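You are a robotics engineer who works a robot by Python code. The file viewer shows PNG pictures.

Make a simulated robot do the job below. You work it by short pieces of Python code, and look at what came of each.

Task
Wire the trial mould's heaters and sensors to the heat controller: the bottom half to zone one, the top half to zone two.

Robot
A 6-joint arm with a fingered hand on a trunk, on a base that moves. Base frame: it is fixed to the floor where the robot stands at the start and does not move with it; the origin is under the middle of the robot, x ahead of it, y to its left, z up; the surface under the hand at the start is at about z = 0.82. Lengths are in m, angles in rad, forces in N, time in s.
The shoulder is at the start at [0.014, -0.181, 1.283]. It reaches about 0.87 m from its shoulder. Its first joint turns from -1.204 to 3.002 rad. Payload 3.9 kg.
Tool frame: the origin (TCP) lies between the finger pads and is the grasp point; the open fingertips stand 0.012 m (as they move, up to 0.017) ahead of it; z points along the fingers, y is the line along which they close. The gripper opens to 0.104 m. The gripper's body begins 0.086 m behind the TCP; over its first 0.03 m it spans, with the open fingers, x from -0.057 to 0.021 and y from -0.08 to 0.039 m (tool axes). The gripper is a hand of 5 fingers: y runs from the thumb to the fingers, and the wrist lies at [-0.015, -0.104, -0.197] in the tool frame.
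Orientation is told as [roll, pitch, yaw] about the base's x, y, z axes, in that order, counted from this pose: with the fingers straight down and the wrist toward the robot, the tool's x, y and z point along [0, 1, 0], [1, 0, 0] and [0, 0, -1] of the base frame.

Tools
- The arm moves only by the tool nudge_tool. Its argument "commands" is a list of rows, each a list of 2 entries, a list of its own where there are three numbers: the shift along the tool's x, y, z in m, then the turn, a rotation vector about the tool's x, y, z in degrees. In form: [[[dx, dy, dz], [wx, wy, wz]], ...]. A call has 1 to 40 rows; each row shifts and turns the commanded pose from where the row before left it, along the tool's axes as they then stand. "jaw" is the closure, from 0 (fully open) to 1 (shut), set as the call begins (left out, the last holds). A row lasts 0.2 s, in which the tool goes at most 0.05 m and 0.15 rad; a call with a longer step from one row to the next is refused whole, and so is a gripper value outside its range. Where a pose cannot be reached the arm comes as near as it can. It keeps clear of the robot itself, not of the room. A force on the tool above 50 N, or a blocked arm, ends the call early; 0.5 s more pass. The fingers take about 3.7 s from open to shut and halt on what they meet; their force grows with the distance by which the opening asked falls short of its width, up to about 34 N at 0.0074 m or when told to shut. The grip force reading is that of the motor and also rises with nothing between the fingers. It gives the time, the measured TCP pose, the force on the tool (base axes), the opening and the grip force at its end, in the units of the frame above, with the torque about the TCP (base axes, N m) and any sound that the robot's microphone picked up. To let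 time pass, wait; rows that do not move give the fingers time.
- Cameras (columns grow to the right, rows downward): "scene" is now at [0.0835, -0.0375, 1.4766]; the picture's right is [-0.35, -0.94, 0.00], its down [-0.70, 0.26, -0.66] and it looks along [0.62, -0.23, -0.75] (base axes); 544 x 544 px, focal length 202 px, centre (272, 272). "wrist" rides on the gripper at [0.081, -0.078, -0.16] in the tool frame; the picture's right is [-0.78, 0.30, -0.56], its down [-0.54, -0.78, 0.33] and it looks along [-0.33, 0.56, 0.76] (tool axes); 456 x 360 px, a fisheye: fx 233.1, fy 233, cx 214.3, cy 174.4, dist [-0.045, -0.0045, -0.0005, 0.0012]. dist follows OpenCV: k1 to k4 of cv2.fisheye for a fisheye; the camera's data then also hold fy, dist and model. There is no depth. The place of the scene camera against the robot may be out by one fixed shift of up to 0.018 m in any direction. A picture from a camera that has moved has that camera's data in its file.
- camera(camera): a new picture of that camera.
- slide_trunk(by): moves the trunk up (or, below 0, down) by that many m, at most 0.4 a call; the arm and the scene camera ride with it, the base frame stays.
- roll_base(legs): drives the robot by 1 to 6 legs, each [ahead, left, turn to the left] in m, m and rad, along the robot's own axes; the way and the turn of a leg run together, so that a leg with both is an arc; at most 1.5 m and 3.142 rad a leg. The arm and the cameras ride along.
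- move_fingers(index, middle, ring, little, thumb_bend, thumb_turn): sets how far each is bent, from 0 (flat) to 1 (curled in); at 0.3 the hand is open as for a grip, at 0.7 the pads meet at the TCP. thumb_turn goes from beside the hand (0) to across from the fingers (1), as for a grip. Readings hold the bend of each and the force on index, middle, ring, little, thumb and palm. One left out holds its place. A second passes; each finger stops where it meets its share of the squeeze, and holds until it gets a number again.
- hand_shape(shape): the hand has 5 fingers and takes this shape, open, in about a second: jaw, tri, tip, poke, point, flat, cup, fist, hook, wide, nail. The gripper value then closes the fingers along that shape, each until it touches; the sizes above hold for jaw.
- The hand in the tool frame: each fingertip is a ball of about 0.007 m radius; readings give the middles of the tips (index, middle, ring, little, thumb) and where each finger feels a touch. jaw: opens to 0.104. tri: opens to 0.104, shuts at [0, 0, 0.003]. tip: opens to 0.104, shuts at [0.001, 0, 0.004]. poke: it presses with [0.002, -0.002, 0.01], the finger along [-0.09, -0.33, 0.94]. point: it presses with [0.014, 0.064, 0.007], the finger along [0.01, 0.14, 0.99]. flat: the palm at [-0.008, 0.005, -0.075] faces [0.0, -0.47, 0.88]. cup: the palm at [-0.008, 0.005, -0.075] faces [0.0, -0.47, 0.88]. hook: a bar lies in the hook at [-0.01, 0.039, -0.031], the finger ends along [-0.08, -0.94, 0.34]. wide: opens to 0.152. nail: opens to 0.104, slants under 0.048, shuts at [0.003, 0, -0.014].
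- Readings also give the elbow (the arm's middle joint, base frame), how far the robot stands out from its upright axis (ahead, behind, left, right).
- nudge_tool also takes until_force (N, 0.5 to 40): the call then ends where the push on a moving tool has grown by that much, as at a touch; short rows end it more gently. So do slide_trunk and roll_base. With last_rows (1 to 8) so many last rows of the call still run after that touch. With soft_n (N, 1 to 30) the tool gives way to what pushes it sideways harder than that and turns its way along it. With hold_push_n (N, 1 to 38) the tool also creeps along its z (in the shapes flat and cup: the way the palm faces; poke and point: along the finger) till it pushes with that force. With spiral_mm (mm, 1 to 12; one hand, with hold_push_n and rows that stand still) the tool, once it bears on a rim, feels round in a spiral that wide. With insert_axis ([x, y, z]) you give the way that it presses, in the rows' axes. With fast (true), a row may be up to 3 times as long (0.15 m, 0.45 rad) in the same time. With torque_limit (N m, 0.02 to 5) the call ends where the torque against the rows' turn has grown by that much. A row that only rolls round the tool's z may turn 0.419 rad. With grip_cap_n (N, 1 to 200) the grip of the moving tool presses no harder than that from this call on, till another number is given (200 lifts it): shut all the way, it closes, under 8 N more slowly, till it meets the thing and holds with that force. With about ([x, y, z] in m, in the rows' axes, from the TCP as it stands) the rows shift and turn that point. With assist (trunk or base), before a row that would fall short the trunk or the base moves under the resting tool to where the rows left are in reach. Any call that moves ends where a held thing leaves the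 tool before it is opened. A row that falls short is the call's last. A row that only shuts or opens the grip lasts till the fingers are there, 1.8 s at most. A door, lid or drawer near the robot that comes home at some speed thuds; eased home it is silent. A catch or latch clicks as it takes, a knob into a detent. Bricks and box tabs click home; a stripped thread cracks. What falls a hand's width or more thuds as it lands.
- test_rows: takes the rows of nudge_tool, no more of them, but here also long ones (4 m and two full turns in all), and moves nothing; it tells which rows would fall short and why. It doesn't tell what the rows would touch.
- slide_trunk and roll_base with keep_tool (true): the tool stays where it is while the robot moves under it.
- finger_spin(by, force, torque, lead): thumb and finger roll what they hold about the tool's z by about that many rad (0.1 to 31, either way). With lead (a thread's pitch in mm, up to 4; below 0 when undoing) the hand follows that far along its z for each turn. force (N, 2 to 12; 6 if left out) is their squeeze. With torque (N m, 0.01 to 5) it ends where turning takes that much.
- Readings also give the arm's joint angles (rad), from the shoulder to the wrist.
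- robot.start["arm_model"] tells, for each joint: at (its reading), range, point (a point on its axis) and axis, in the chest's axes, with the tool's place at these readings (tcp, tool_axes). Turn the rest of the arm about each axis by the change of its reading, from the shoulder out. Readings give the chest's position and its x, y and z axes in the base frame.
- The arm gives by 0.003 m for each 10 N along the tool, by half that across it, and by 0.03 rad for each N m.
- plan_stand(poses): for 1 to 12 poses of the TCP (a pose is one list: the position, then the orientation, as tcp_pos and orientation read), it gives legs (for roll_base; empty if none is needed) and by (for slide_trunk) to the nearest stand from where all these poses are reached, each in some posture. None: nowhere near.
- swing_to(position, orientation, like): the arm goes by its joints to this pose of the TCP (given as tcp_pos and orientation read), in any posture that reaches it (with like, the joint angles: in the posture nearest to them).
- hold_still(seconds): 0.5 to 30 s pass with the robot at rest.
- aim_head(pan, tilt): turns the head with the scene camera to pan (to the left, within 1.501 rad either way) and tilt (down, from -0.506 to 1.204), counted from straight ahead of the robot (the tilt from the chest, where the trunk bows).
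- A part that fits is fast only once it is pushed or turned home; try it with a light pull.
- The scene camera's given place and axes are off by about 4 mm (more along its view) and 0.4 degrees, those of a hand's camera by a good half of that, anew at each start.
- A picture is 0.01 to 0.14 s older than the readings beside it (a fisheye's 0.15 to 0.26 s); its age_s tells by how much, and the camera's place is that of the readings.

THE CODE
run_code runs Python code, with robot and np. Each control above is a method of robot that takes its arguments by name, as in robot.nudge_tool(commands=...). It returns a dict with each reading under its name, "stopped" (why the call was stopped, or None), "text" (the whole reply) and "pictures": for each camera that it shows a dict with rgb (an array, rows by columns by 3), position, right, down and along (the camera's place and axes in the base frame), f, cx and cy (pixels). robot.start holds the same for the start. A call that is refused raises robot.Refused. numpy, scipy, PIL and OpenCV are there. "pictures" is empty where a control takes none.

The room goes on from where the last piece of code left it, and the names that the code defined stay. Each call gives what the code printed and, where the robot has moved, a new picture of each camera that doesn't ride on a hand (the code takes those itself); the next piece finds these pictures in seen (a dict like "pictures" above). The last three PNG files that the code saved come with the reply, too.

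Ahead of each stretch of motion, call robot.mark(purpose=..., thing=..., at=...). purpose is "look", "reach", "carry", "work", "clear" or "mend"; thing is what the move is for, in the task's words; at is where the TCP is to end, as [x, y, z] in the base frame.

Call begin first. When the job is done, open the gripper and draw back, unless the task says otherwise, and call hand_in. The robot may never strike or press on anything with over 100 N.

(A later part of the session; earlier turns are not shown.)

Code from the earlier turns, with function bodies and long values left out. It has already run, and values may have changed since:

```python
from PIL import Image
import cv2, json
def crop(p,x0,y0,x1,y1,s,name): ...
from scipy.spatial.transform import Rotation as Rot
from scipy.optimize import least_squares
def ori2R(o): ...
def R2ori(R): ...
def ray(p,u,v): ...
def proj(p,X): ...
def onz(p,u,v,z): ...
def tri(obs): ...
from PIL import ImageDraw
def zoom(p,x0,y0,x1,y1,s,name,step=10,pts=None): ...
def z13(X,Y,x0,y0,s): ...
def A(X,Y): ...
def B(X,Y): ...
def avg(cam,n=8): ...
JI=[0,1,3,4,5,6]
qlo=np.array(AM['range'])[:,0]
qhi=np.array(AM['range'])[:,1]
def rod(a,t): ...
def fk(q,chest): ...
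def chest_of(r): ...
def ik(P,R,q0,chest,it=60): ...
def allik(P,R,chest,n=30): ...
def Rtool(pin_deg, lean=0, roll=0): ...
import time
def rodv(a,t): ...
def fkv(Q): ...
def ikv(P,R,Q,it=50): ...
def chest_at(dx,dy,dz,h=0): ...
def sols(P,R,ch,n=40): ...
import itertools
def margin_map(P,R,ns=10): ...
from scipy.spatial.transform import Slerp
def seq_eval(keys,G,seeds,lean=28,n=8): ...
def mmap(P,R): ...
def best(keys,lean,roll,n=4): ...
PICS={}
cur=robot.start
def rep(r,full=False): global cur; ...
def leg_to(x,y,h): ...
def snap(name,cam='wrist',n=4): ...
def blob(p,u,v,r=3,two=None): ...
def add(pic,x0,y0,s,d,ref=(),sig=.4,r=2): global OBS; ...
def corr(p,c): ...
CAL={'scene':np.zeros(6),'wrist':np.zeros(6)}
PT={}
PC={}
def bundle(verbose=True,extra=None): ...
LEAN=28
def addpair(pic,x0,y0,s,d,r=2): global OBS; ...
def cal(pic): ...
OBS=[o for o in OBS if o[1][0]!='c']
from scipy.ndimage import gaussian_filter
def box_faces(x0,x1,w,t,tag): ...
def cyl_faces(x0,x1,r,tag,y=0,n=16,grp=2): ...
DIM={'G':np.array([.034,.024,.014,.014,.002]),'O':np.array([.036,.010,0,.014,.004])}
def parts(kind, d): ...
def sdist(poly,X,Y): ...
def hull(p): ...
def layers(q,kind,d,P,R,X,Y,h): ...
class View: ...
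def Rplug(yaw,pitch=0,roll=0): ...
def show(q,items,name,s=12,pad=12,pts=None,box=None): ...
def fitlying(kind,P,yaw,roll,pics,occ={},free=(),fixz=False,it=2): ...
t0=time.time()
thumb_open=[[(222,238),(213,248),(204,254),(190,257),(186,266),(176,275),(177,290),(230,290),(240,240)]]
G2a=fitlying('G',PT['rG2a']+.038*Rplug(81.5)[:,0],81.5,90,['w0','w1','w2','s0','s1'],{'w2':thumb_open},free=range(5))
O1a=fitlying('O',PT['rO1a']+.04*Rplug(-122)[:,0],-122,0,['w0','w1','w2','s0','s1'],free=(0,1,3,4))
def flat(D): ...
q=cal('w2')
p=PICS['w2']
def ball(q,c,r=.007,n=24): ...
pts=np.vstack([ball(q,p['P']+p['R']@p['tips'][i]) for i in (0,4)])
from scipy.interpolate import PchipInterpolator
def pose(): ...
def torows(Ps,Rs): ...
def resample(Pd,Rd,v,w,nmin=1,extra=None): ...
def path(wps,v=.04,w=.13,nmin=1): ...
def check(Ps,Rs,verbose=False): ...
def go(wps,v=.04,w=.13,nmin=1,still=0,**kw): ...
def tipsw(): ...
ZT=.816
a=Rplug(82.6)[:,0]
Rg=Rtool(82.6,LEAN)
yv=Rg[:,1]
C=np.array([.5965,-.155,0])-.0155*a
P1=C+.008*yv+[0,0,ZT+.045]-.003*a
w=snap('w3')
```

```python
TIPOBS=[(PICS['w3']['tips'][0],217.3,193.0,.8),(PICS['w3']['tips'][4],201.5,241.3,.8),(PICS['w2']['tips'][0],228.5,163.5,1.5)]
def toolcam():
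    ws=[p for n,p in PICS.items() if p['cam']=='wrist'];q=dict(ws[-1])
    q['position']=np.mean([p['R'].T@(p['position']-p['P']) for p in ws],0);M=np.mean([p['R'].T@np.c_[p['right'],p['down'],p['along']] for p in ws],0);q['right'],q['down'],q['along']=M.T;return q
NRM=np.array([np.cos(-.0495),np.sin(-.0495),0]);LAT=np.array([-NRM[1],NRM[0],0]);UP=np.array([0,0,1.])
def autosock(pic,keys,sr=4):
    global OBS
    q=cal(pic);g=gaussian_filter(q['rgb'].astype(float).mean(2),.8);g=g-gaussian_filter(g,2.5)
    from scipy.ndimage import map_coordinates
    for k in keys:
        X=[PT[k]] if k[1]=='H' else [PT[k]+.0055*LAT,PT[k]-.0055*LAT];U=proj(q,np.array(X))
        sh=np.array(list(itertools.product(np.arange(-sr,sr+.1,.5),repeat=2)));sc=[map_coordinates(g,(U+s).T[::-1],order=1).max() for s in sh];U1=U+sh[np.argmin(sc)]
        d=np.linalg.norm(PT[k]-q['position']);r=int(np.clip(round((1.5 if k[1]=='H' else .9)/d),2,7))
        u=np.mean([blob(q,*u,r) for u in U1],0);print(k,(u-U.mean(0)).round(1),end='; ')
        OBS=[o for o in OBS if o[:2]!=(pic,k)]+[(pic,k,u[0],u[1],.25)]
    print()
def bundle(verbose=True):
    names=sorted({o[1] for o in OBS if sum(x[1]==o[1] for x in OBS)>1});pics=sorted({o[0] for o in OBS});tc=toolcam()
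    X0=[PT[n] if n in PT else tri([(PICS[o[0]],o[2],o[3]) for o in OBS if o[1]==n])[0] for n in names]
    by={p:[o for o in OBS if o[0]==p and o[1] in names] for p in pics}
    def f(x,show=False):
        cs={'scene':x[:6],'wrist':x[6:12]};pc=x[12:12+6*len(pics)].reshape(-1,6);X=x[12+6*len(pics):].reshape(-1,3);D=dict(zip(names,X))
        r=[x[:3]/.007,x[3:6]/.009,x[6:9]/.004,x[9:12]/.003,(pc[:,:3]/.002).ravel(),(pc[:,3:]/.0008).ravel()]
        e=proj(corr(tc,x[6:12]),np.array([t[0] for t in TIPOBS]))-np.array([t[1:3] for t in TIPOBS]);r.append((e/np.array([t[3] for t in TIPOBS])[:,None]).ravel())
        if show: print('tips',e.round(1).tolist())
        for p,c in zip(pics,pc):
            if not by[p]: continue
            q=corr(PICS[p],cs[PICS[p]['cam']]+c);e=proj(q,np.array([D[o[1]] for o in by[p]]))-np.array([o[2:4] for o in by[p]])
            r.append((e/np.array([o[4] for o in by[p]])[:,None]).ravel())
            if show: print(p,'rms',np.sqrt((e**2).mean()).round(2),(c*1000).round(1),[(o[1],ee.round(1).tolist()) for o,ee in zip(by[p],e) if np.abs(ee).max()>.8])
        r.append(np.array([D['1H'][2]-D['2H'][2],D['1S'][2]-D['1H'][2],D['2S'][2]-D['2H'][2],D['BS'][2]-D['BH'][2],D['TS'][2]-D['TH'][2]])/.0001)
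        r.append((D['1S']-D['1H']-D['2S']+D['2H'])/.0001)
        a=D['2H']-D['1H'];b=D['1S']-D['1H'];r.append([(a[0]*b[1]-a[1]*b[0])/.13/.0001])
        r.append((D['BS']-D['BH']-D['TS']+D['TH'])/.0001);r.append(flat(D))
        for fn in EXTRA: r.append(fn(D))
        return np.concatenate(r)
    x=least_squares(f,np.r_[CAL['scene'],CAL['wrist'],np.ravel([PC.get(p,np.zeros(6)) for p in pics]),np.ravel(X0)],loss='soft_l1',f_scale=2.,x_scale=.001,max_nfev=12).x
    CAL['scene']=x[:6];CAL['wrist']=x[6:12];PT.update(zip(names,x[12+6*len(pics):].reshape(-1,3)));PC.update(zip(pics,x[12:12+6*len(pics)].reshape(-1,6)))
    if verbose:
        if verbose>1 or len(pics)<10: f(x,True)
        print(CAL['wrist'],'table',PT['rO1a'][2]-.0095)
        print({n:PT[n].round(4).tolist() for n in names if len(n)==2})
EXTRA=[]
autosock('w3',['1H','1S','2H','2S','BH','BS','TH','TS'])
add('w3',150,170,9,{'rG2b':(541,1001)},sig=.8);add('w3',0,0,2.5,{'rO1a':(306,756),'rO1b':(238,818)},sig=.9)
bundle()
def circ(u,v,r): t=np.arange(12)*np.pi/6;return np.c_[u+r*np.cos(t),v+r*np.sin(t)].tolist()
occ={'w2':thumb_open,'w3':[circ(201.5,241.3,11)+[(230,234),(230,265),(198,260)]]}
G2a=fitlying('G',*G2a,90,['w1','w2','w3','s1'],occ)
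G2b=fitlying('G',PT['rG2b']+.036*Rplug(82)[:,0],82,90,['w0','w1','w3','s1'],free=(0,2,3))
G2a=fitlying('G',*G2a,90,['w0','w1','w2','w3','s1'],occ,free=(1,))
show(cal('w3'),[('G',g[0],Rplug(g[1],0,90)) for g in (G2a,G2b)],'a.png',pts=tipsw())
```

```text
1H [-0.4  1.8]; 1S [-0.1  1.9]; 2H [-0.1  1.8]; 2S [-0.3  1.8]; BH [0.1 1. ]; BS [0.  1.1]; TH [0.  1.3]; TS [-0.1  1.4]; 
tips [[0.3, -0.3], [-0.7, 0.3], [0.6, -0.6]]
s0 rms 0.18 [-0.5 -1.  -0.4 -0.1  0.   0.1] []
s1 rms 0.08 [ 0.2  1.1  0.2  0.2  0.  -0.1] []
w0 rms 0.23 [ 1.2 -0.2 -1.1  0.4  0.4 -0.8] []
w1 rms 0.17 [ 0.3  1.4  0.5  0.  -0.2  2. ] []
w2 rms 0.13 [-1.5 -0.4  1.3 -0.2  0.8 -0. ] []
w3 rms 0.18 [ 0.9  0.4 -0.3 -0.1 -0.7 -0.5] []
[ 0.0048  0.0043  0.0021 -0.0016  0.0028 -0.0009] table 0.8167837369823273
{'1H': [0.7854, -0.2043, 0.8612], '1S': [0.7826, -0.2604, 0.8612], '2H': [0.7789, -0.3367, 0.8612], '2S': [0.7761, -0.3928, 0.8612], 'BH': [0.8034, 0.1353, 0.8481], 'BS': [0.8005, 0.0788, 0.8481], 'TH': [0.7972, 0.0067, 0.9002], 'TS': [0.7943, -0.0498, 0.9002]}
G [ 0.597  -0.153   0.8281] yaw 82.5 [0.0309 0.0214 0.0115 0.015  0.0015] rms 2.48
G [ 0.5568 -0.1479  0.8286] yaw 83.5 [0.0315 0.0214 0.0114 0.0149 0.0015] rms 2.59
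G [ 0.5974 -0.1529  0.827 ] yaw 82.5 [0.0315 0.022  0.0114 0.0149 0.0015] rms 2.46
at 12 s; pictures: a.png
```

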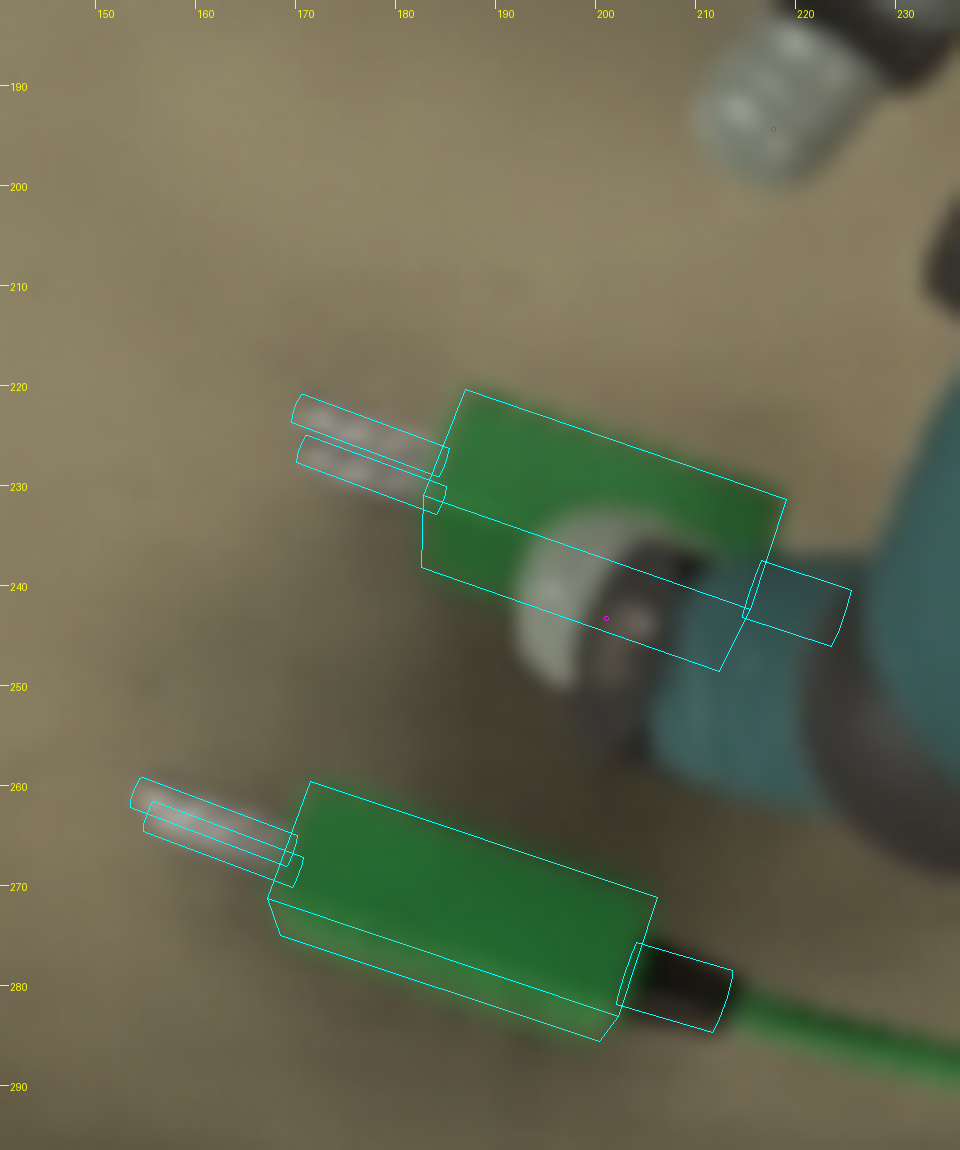

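```python
ZT=.8165
C=G2a[0]-.016*a;C[2]=0
th=tipsw()[1]-pose()[0]
W=lambda s,h:C+s*yv+[0,0,ZT+h]-th
robot.mark(purpose='work',thing='green sensor plug: lay it flat to match the socket',at=W(.002,.0215).tolist())
Ps=[pose()[0]]+[W(*x) for x in [(-.0175,.037),(-.0175,.028),(-.017,.021),(-.0155,.0185),(-.0125,.018),(-.009,.019),(-.0055,.020),(-.002,.021),(.0005,.0215),(.002,.0215)]]
rep(robot.nudge_tool(commands=torows(Ps,[pose()[1]]*len(Ps))))
print(tipsw())
w=snap('w4');zoom(w,130,160,270,320,7,'b.png')
```

```text
t 14.3 stop None P [0.6235, -0.172, 0.8394] o [0.485, -0.003, -0.129] F [-0.5, 0.8, -0.6] M [-0.01, -0.02, 0.02] w 0.0337 g 0.1 ff [0.1, 0.0, 0.0, 0.0, 0.1, 0.1] q [-0.389, 0.489, 0.0, 2.091, 0.206, -0.878, 1.056] {"joints allow a turn about the tool's z of": [1.396, -0.698]}
[[ 0.6477 -0.1734  0.8356]
 [ 0.5991 -0.1676  0.8365]]
at 14 s; pictures: scene, b.png
```

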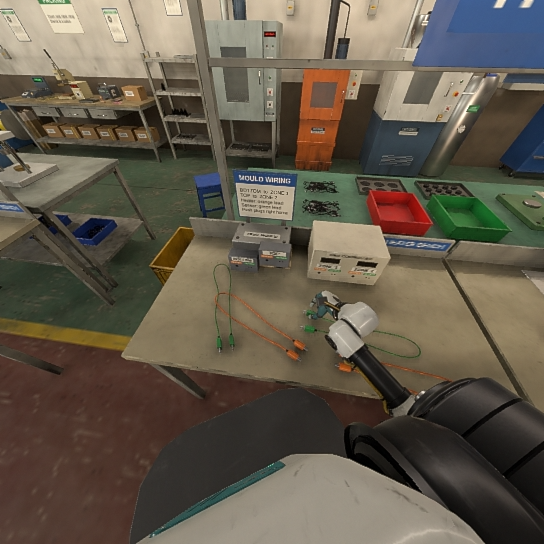

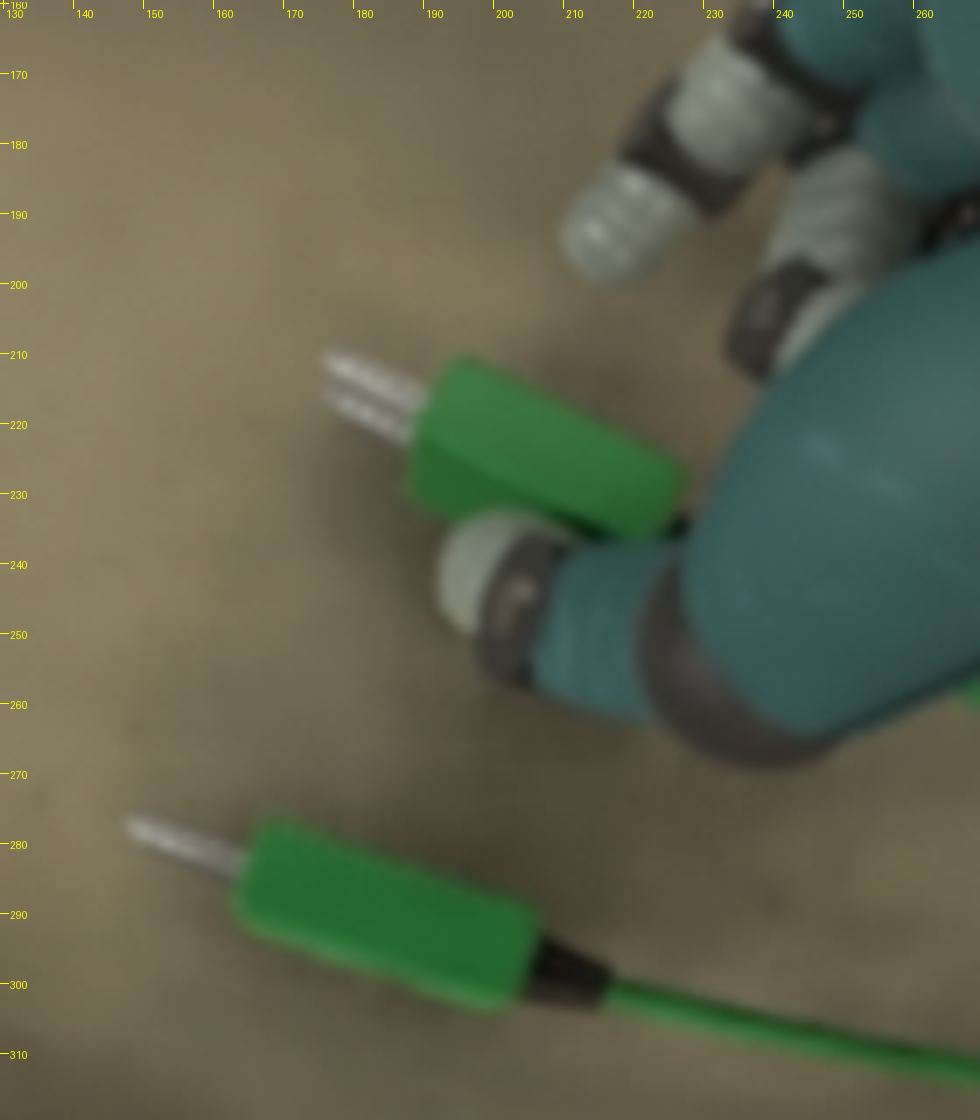

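```python
def fitpose(q,kind,P,R,occ=(),prior=None,xmin=None,it=2,m=4):
    for _ in range(it):
        v=View(q,kind,P,R,occ,m=m,xmin=xmin);P0,Rr=P.copy(),R.copy()
        def un(y): return P0+(y[:3]-10)*.001,Rr@Rot.from_rotvec((y[3:]-10)*.04).as_matrix()
        def f(y):
            P,R=un(y);return np.r_[v.res(kind,DIM[kind],P,R)/8,prior(P,R) if prior else []]
        o=least_squares(f,np.full(6,10.),diff_step=.004,max_nfev=20);P,R=un(o.x)
    print('fit',P,'ypr',Rot.from_matrix(R).as_euler('ZYX',degrees=True).round(1),'rms',(8*np.sqrt((o.fun**2).mean())).round(2));return P,R
occ34=[circ(201.5,241.3,11)+[(230,234),(230,265),(198,260)],[(226,240),(231,220),(260,200),(260,260)]]
def ontable(P,R):
    V=np.vstack([f[0] for f in parts('G',DIM['G'])[1][1]])@R.T+P;return [(V[:,2].min()-ZT)/.001]
P,R=fitpose(cal('w4'),'G',G2a[0]+.016*yv,Rplug(77,0,90),occ34,ontable,it=3)
show(cal('w4'),[('G',P,R),('G',G2b[0],Rplug(G2b[1],0,90))],'a.png',pts=tipsw())
zoom(PICS['w4'],0,0,456,360,2.5,'b.png',20)
s=snap('s2','scene');zoom(s,285,285,440,385,7,'c.png')
print(cur['text'])
```

```text
fit [ 0.619  -0.1559  0.8255] ypr [73.9  2.  91.3] rms 2.71
t: 14.3
tcp_pos: [0.6235, -0.172, 0.8394]
orientation: [0.485, -0.003, -0.129]
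force: [-0.5, 0.8, -0.6]
ft_torque: [-0.01, -0.02, 0.02]
gripper_width: 0.0337
grip_force: 0.1
shape: tip
bend: [0.57, 0.93, 0.95, 0.96, 0.58, 1.0]
finger forces: [0.1, 0.0, 0.0, 0.0, 0.1, 0.1]
fingertips: [[-0.0003, 0.0242, 0.0042], [-0.0093, -0.0042, -0.0472], [-0.025, -0.0076, -0.0549], [-0.0371, -0.0083, -0.0614], [-0.0002, -0.0248, 0.0031]]
joint angles: [-0.389, 0.489, 0.0, 2.091, 0.206, -0.878, 1.056]
elbow: [0.2221, -0.3973, 1.0036]
joints allow a turn about the tool's z of: [1.396, -0.698]
trunk travel left (down, up): [-0.386, 0.071]
robot x, y, heading: [0.1432, -0.0608, 0.445]
stands out: [0.422, 0.321, 0.285, 0.409]
chest position: [0.1213, -0.0762, 1.2824]
chest axes: [[0.9015, 0.4326, -0.0143], [-0.4326, 0.9016, 0.003], [0.0141, 0.0035, 0.9999]]
head pan, tilt: [-0.356, 0.831]
at 14 s; pictures: a.png, b.png, c.png
```

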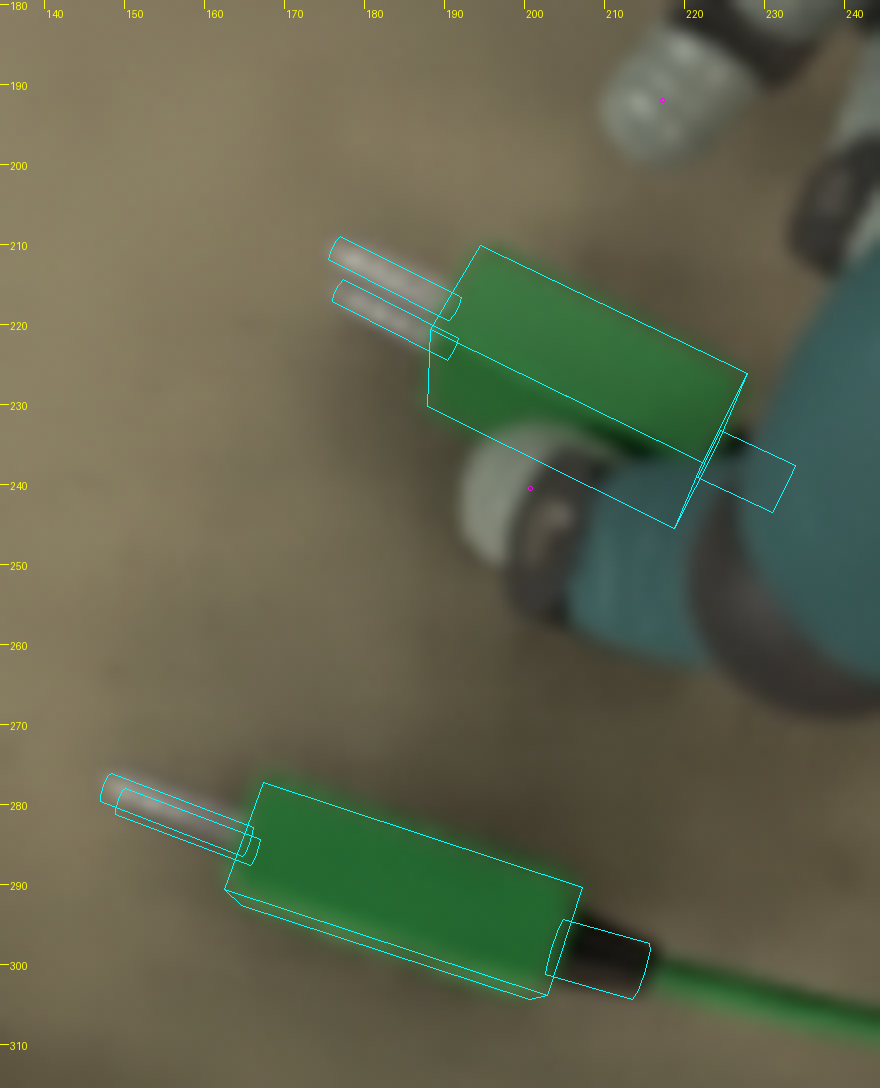

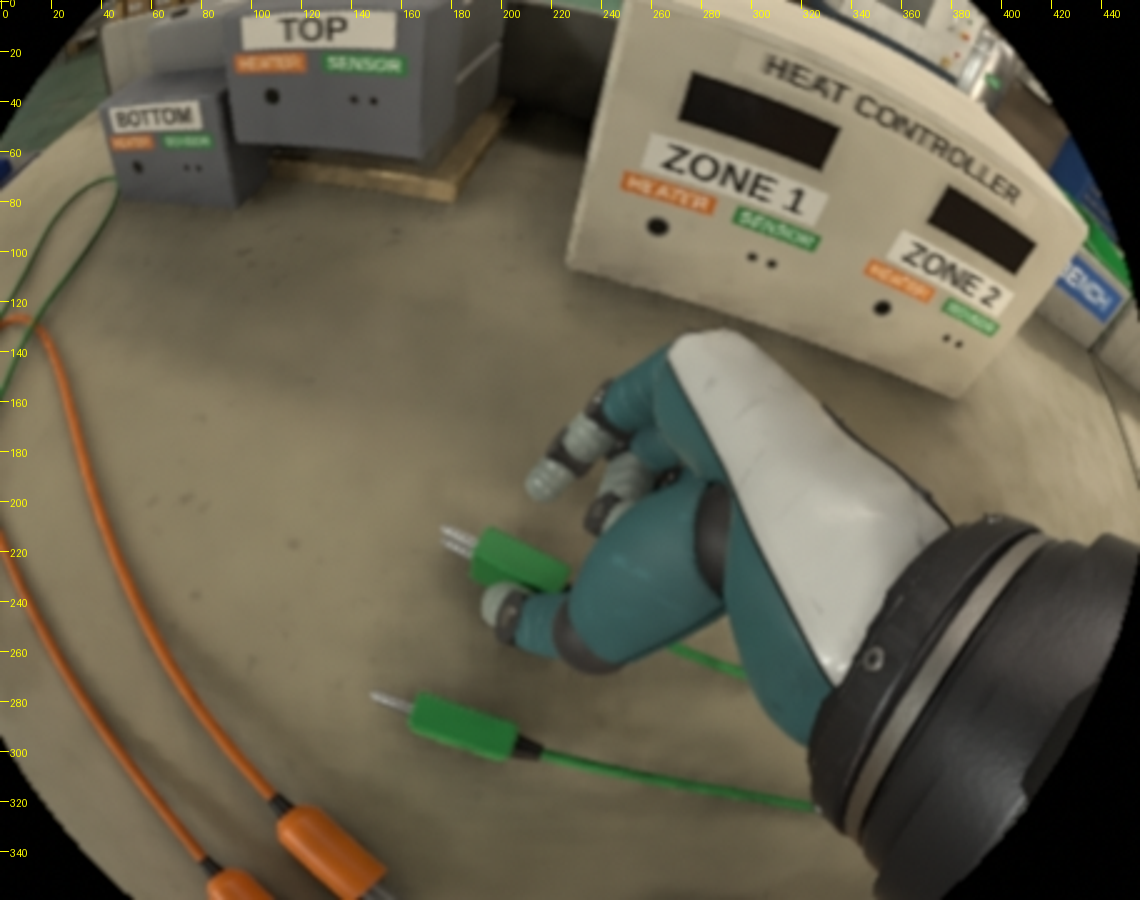

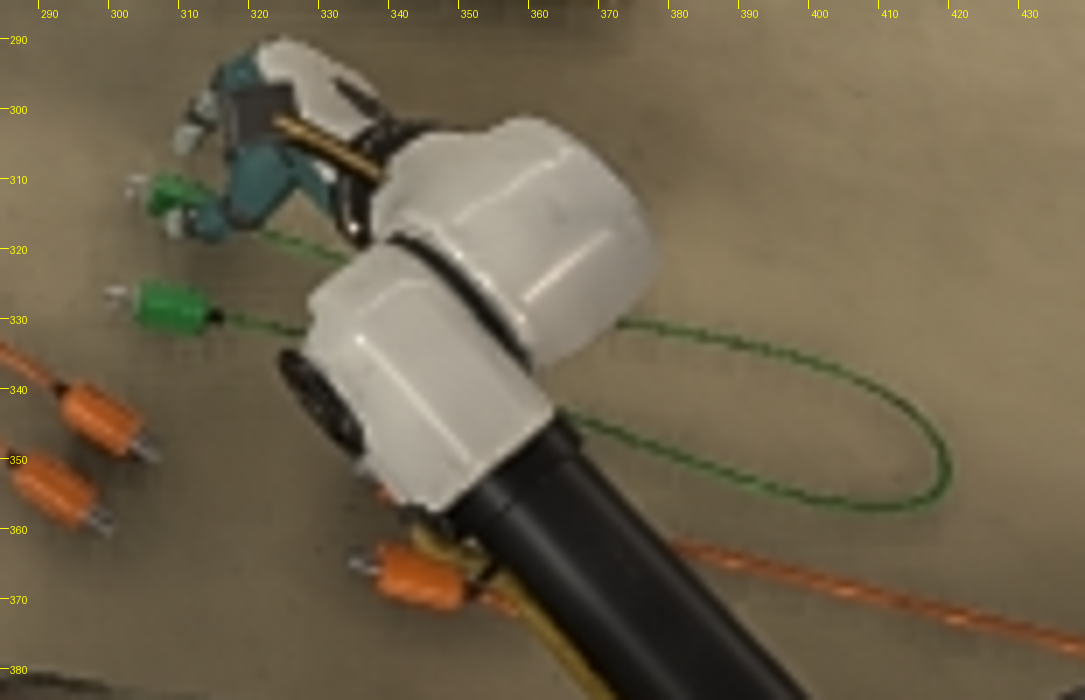

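```python
def topple(C,yaw,finger=1,pts=[(-.0165,.0155),(-.0155,.0125),(-.0125,.013),(-.0095,.0165),(-.0065,.020),(-.0035,.023),(-.0005,.0252),(.0025,.0265),(.0055,.027),(.007,.027)],turn=2,R=None):
    # finger 1: thumb pushes toward tool +y ; finger 0: index pushes toward tool -y
    P0,Ra=pose();Rg=Rtool(yaw,LEAN) if R is None else R;n=Rtool(yaw,LEAN)[:,1]*(1 if finger else -1);t=np.array(cur['fingertips'][4 if finger else 0]);sl=Slerp([0,1],Rot.from_matrix([Ra,Rg]))
    Ps=[P0];Rs=[Ra]
    for i,(s,h) in enumerate(pts):
        Ri=sl(min(1,(i+1)/turn)).as_matrix();Rs.append(Ri);Ps.append(np.r_[C[:2],ZT+h]+s*n-Ri@t)
    rep(robot.nudge_tool(commands=torows(Ps,Rs)));print('miss',pose()[0]-Ps[-1],tipsw())
robot.mark(purpose='mend',thing='green sensor plug: lay it flat to match the socket',at=[.643,-.183,.846])
topple(P-.018*R[:,0],74)
w=snap('w5');zoom(w,130,160,270,320,7,'b.png')
```

```text
t 17.3 stop None P [0.6429, -0.1846, 0.8463] o [0.493, 0.001, -0.272] F [-0.5, 0.5, -0.7] M [-0.03, -0.03, 0.0] w 0.0337 g 0.1 ff [0.0, 0.0, 0.0, 0.0, 0.0, 0.1] q [-0.346, 0.471, 0.0, 2.063, 0.108, -0.927, 1.204] {"joints allow a turn about the tool's z of": [1.396, -0.873]}
miss [-0.0013 -0.0014 -0.    ] [[ 0.6667 -0.1894  0.8424]
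 [ 0.6194 -0.1767  0.8435]]
at 17 s; pictures: scene, b.png
```

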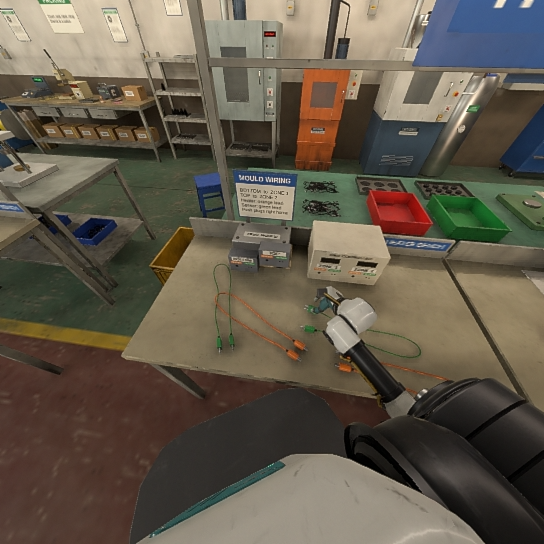

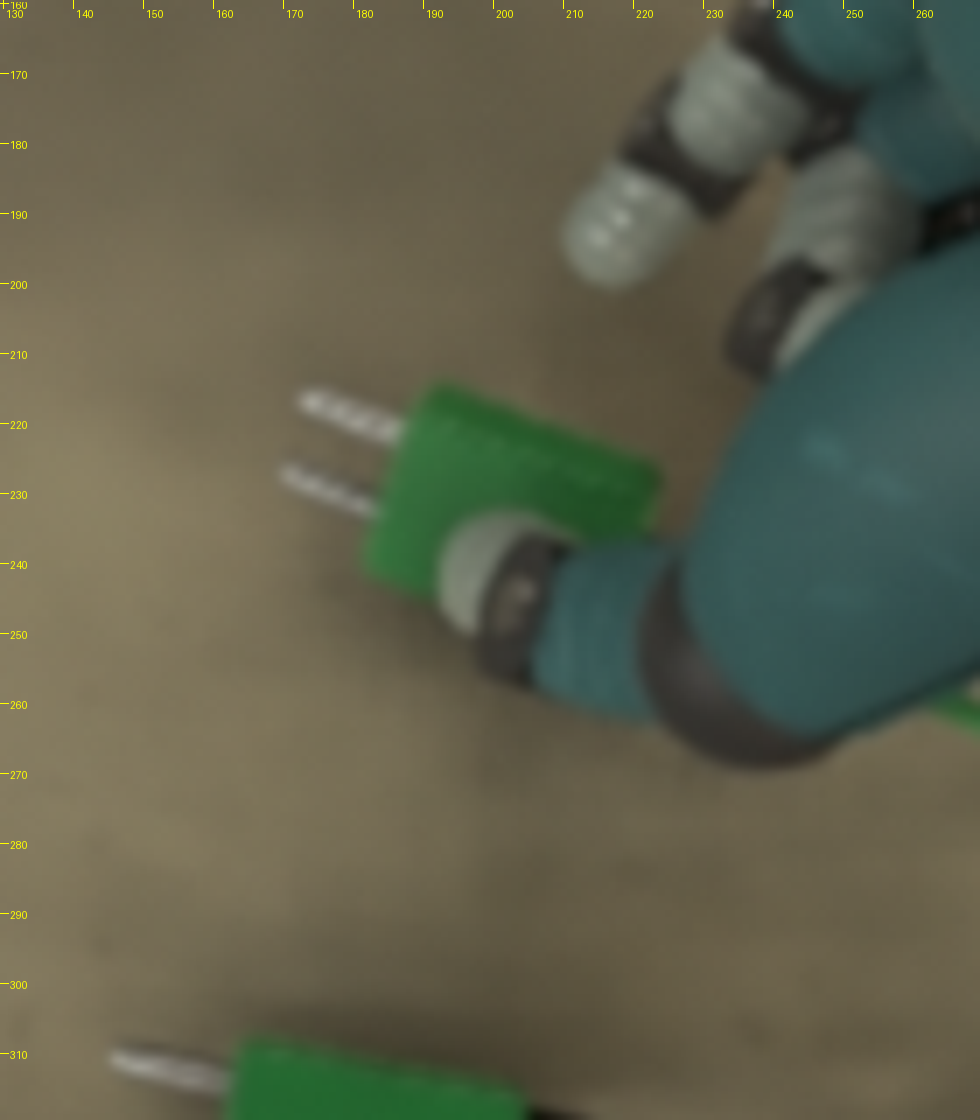

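```python
q=cal('w5')
for r0,z in ((140,.012),(180,.006)):
    P5,R5=fitpose(q,'G',onz(q,186,228,ZT+z),Rplug(74,0,r0),occ34,ontable,it=3)
    show(q,[('G',P5,R5)],'a%d.png'%r0,pts=tipsw())
    print(R5.T@(tipsw()[1]-P5))
zoom(PICS['w5'],0,0,456,360,2.5,'b.png',20)
```

```text
fit [ 0.6365 -0.1626  0.8303] ypr [ 73.8  -1.1 136.2] rms 3.34
[-0.0181  0.0003 -0.0184]
fit [ 0.637  -0.1623  0.8297] ypr [  75.3   -4.7 -174.5] rms 3.54
[-0.0172 -0.0148 -0.0139]
at 17 s; pictures: a140.png, a180.png, b.png
```

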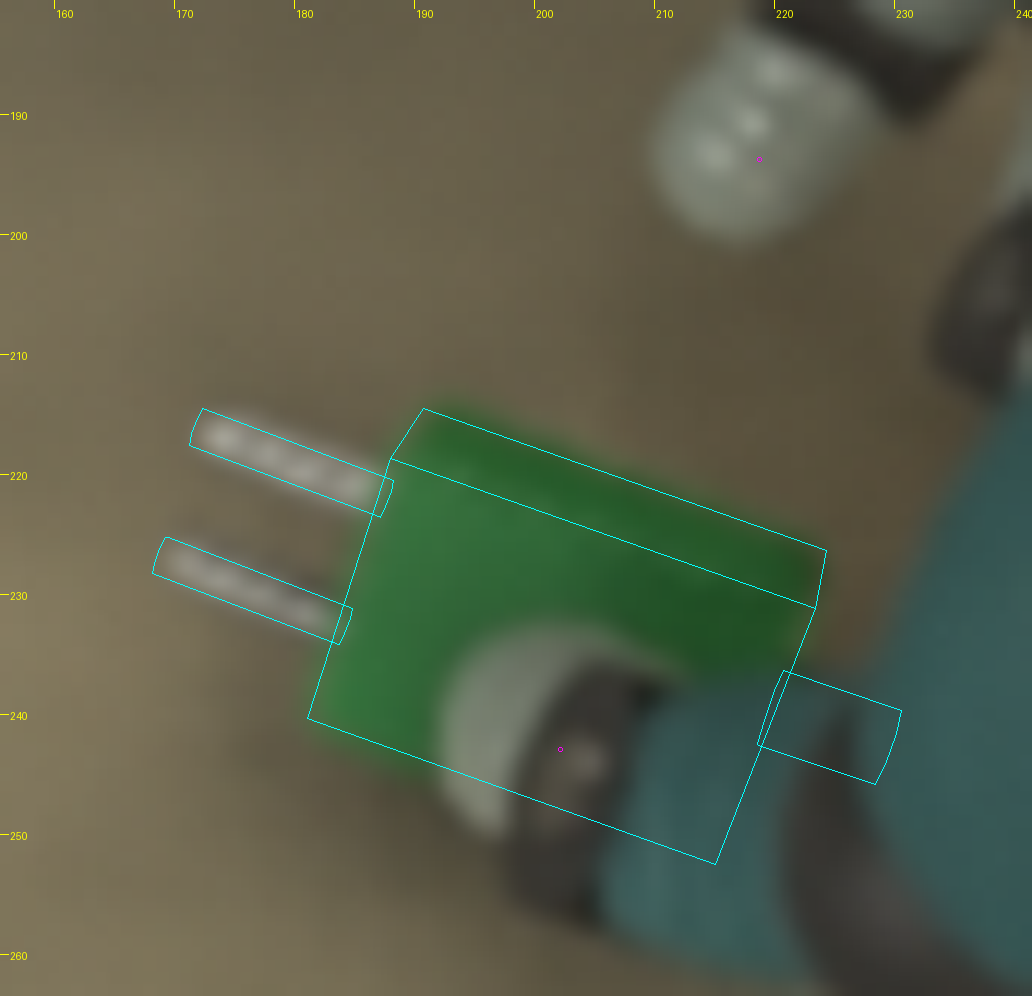

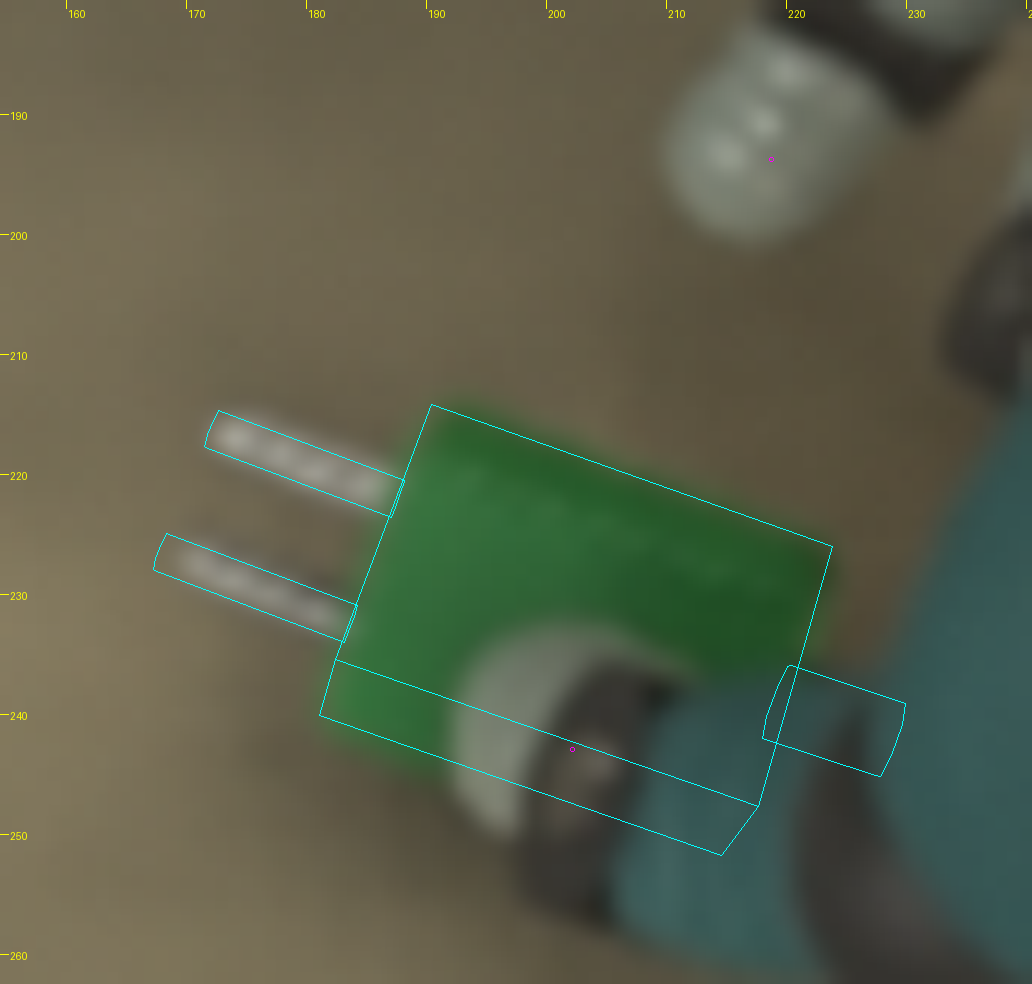

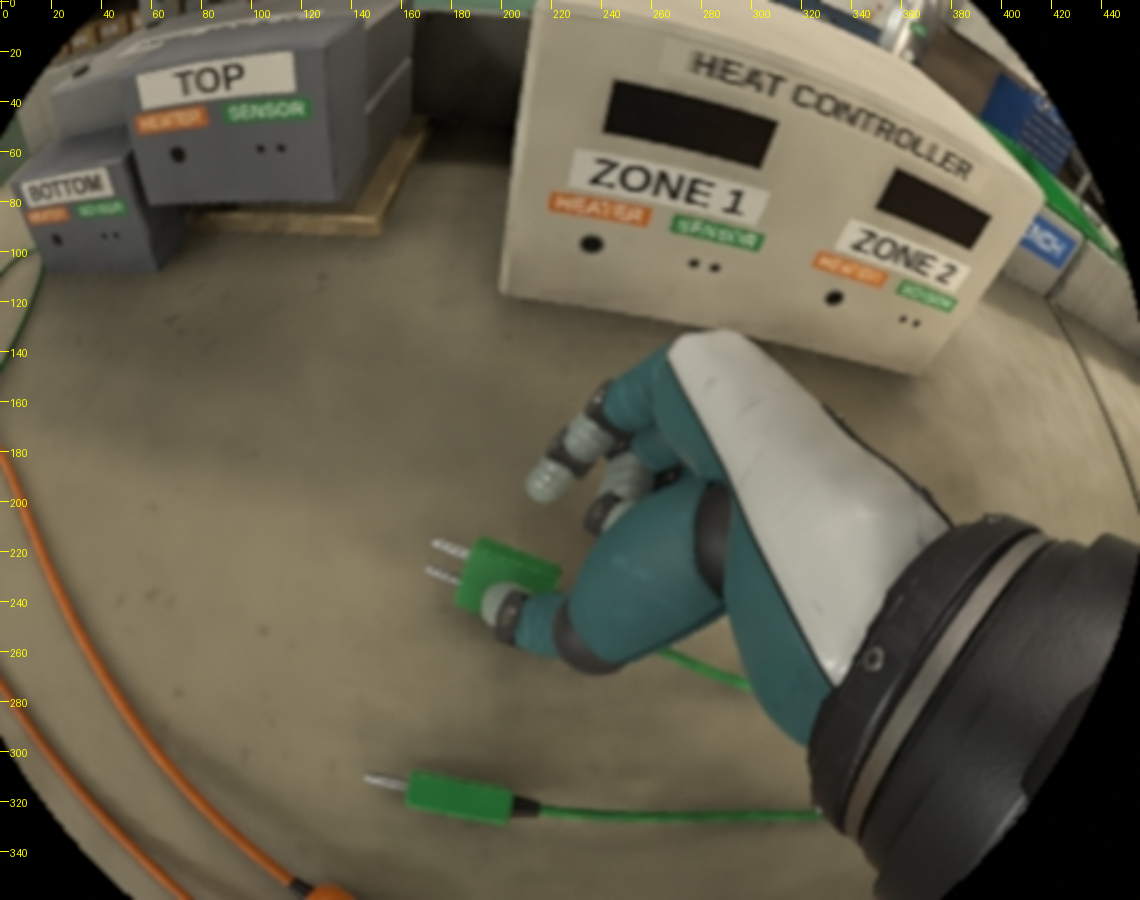

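```python
time.sleep(1.5)
w=snap('w5b');print(np.abs(w['rgb'].astype(float)-PICS['w5']['rgb']).max(),w['position'],PICS['w5']['position'])
zoom(w,150,170,260,290,9,'a.png')
P5,R5=fitpose(cal('w5b'),'G',np.array([.6365,-.1626,.8303]),Rplug(74,0,136),occ34,ontable)
for n in ('w4','w5'): autosock(n,['1H','1S','2H','2S','BH','BS','TH','TS'])
add('w4',130,160,7,{'rG2b':(572,978)},sig=.8);add('w4',0,0,2.5,{'rO1a':(278,790),'rO1b':(211,854)},sig=.9);add('w5',0,0,2.5,{'rG2b':(525,807),'rO1a':(299,885)},sig=.9)
bundle()
s=snap('s3','scene');zoom(s,290,280,350,340,16,'c.png')
```

```text
4.0 [ 0.568  -0.1671  1.0251] [ 0.568  -0.1671  1.0251]
fit [ 0.6365 -0.1626  0.8305] ypr [ 73.8  -1.1 136.1] rms 3.32
1H [1.5 0. ]; 1S [ 0.2 -0.6]; 2H [ 0.1 -0.6]; 2S [ 0.2 -0.4]; BH [ 0.2 -0.7]; BS [ 0.1 -0.8]; TH [ 0.1 -0.8]; TS [ 0. -1.]; 
1H [3. 0.]; 1S [ 1.  -0.1]; 2H [ 0.7 -0.2]; 2S [ 0.5 -0.2]; BH [ 0.6 -0.2]; BS [ 0.6 -0.2]; TH [ 0.9 -0.2]; TS [ 1.  -0.3]; 
tips [[0.3, -0.4], [-0.6, 0.2], [0.6, -0.7]]
s0 rms 0.19 [-0.6 -1.1 -0.1 -0.2  0.   0.1] []
s1 rms 0.09 [ 0.3  1.3  0.1  0.2 -0.  -0. ] []
w0 rms 0.25 [ 1.   0.2 -1.1  0.5  0.4 -0.8] [('rG2b', [0.5, 0.9])]
w1 rms 0.21 [ 0.2  2.1  0.4  0.1 -0.1  2.2] []
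w2 rms 0.22 [-1.  -0.2  1.6  0.   0.7  0. ] []
w3 rms 0.33 [ 1.4  0.4  0.1  0.1 -0.8 -0.5] [('rO1a', [-0.8, -0.7])]
w4 rms 1.39 [-1.  -0.7 -1.1  0.3  0.4  0.1] [('1H', [-0.9, -0.5]), ('rO1a', [1.1, 4.8]), ('rO1b', [-0.0, 4.1])]
w5 rms 0.31 [-0.1 -0.6  0.7 -1.1 -0.  -0.3] [('1H', [-1.3, -0.0])]
[ 0.0041  0.0036  0.0033 -0.0011  0.003  -0.001 ] table 0.8159173640234509
{'1H': [0.7859, -0.2056, 0.8607], '1S': [0.783, -0.2613, 0.8607], '2H': [0.7791, -0.3377, 0.8608], '2S': [0.7762, -0.3934, 0.8608], 'BH': [0.8033, 0.1343, 0.8488], 'BS': [0.8003, 0.0779, 0.8488], 'TH': [0.7971, 0.0058, 0.9007], 'TS': [0.7941, -0.0505, 0.9007]}
at 17 s; pictures: a.png, c.png
```

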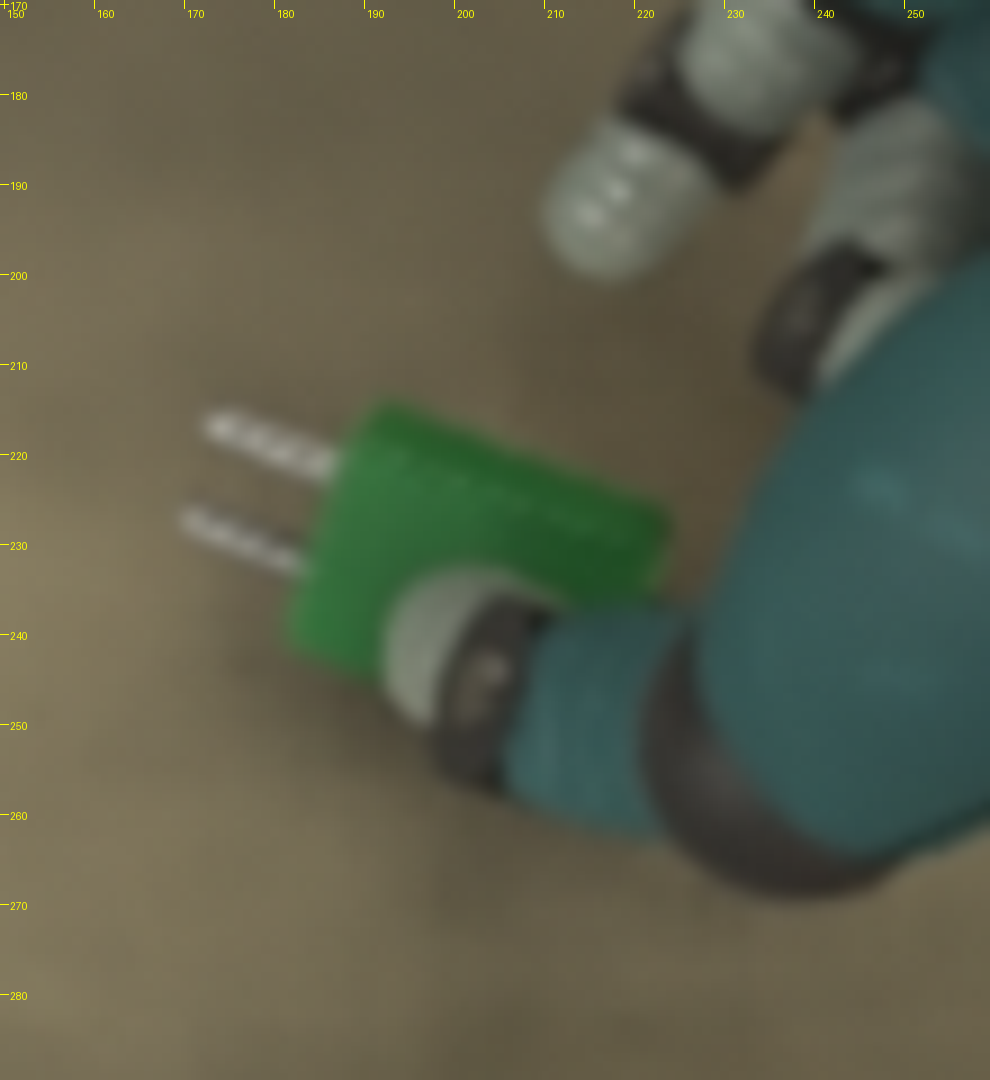

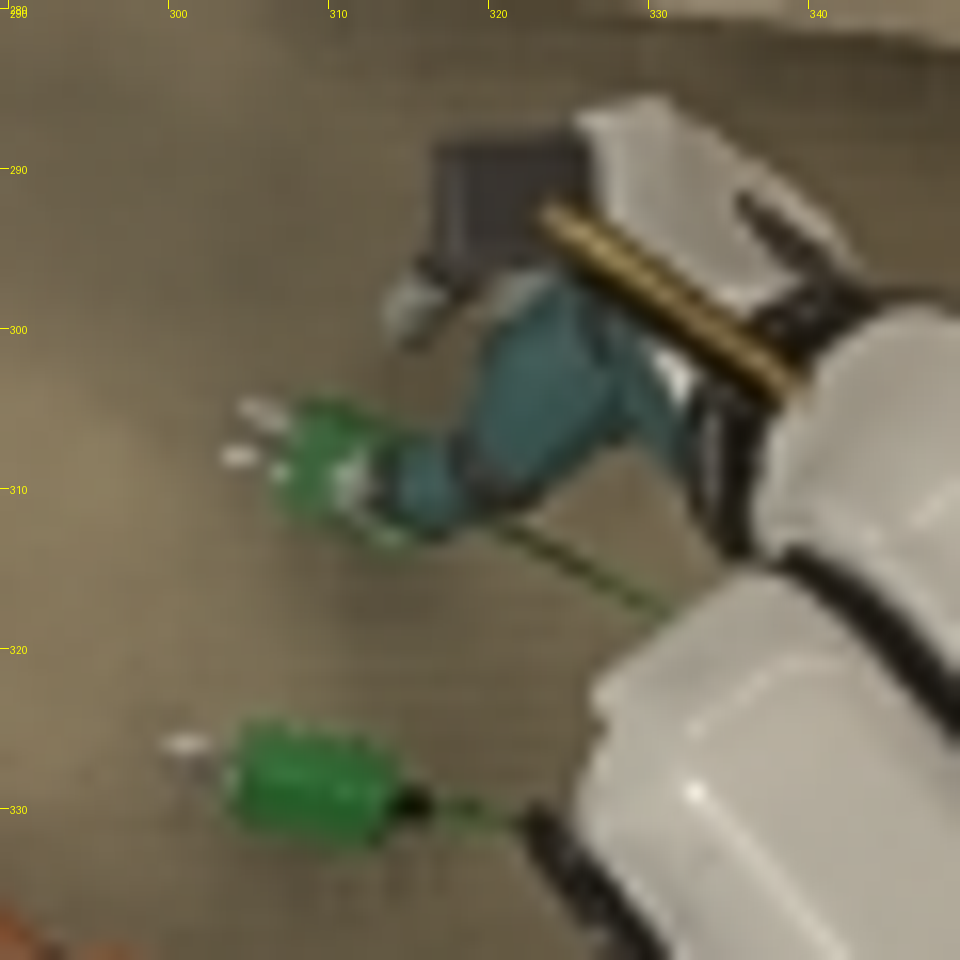

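```python
OBS=[o for o in OBS if o[:2] not in (('w4','rO1a'),('w4','rO1b'),('w4','1H'),('w5','1H'))]
P0,Ra=pose();n=Rtool(74,LEAN)[:,1]
robot.mark(purpose='work',thing='green sensor plug: lay it flat to match the socket',at=(P0+.012*n).tolist())
Ps=[P0]+[P0+s*n+h*UP for s,h in [(.003,.0008),(.006,.0008),(.009,0),(.012,-.001)]]
rep(robot.nudge_tool(commands=torows(Ps,[Ra]*5)));print(tipsw())
w=snap('w6');zoom(w,150,170,260,290,9,'a.png')
```

```text
t 18.3 stop None P [0.654, -0.1886, 0.8455] o [0.493, 0.001, -0.272] F [-0.7, -0.6, 0.7] M [-0.02, 0.03, 0.04] w 0.0339 g 0.1 ff [0.0, 0.0, 0.0, 0.1, 0.8, 0.0] q [-0.323, 0.497, 0.0, 2.033, 0.136, -0.916, 1.206] {'touch': [None, None, None, None, [-0.0064, -0.0283, 0.0114]], "joints allow a turn about the tool's z of": [1.396, -0.873]}
[[ 0.6778 -0.1934  0.8416]
 [ 0.6305 -0.1807  0.8427]]
at 18 s; pictures: scene, a.png
```

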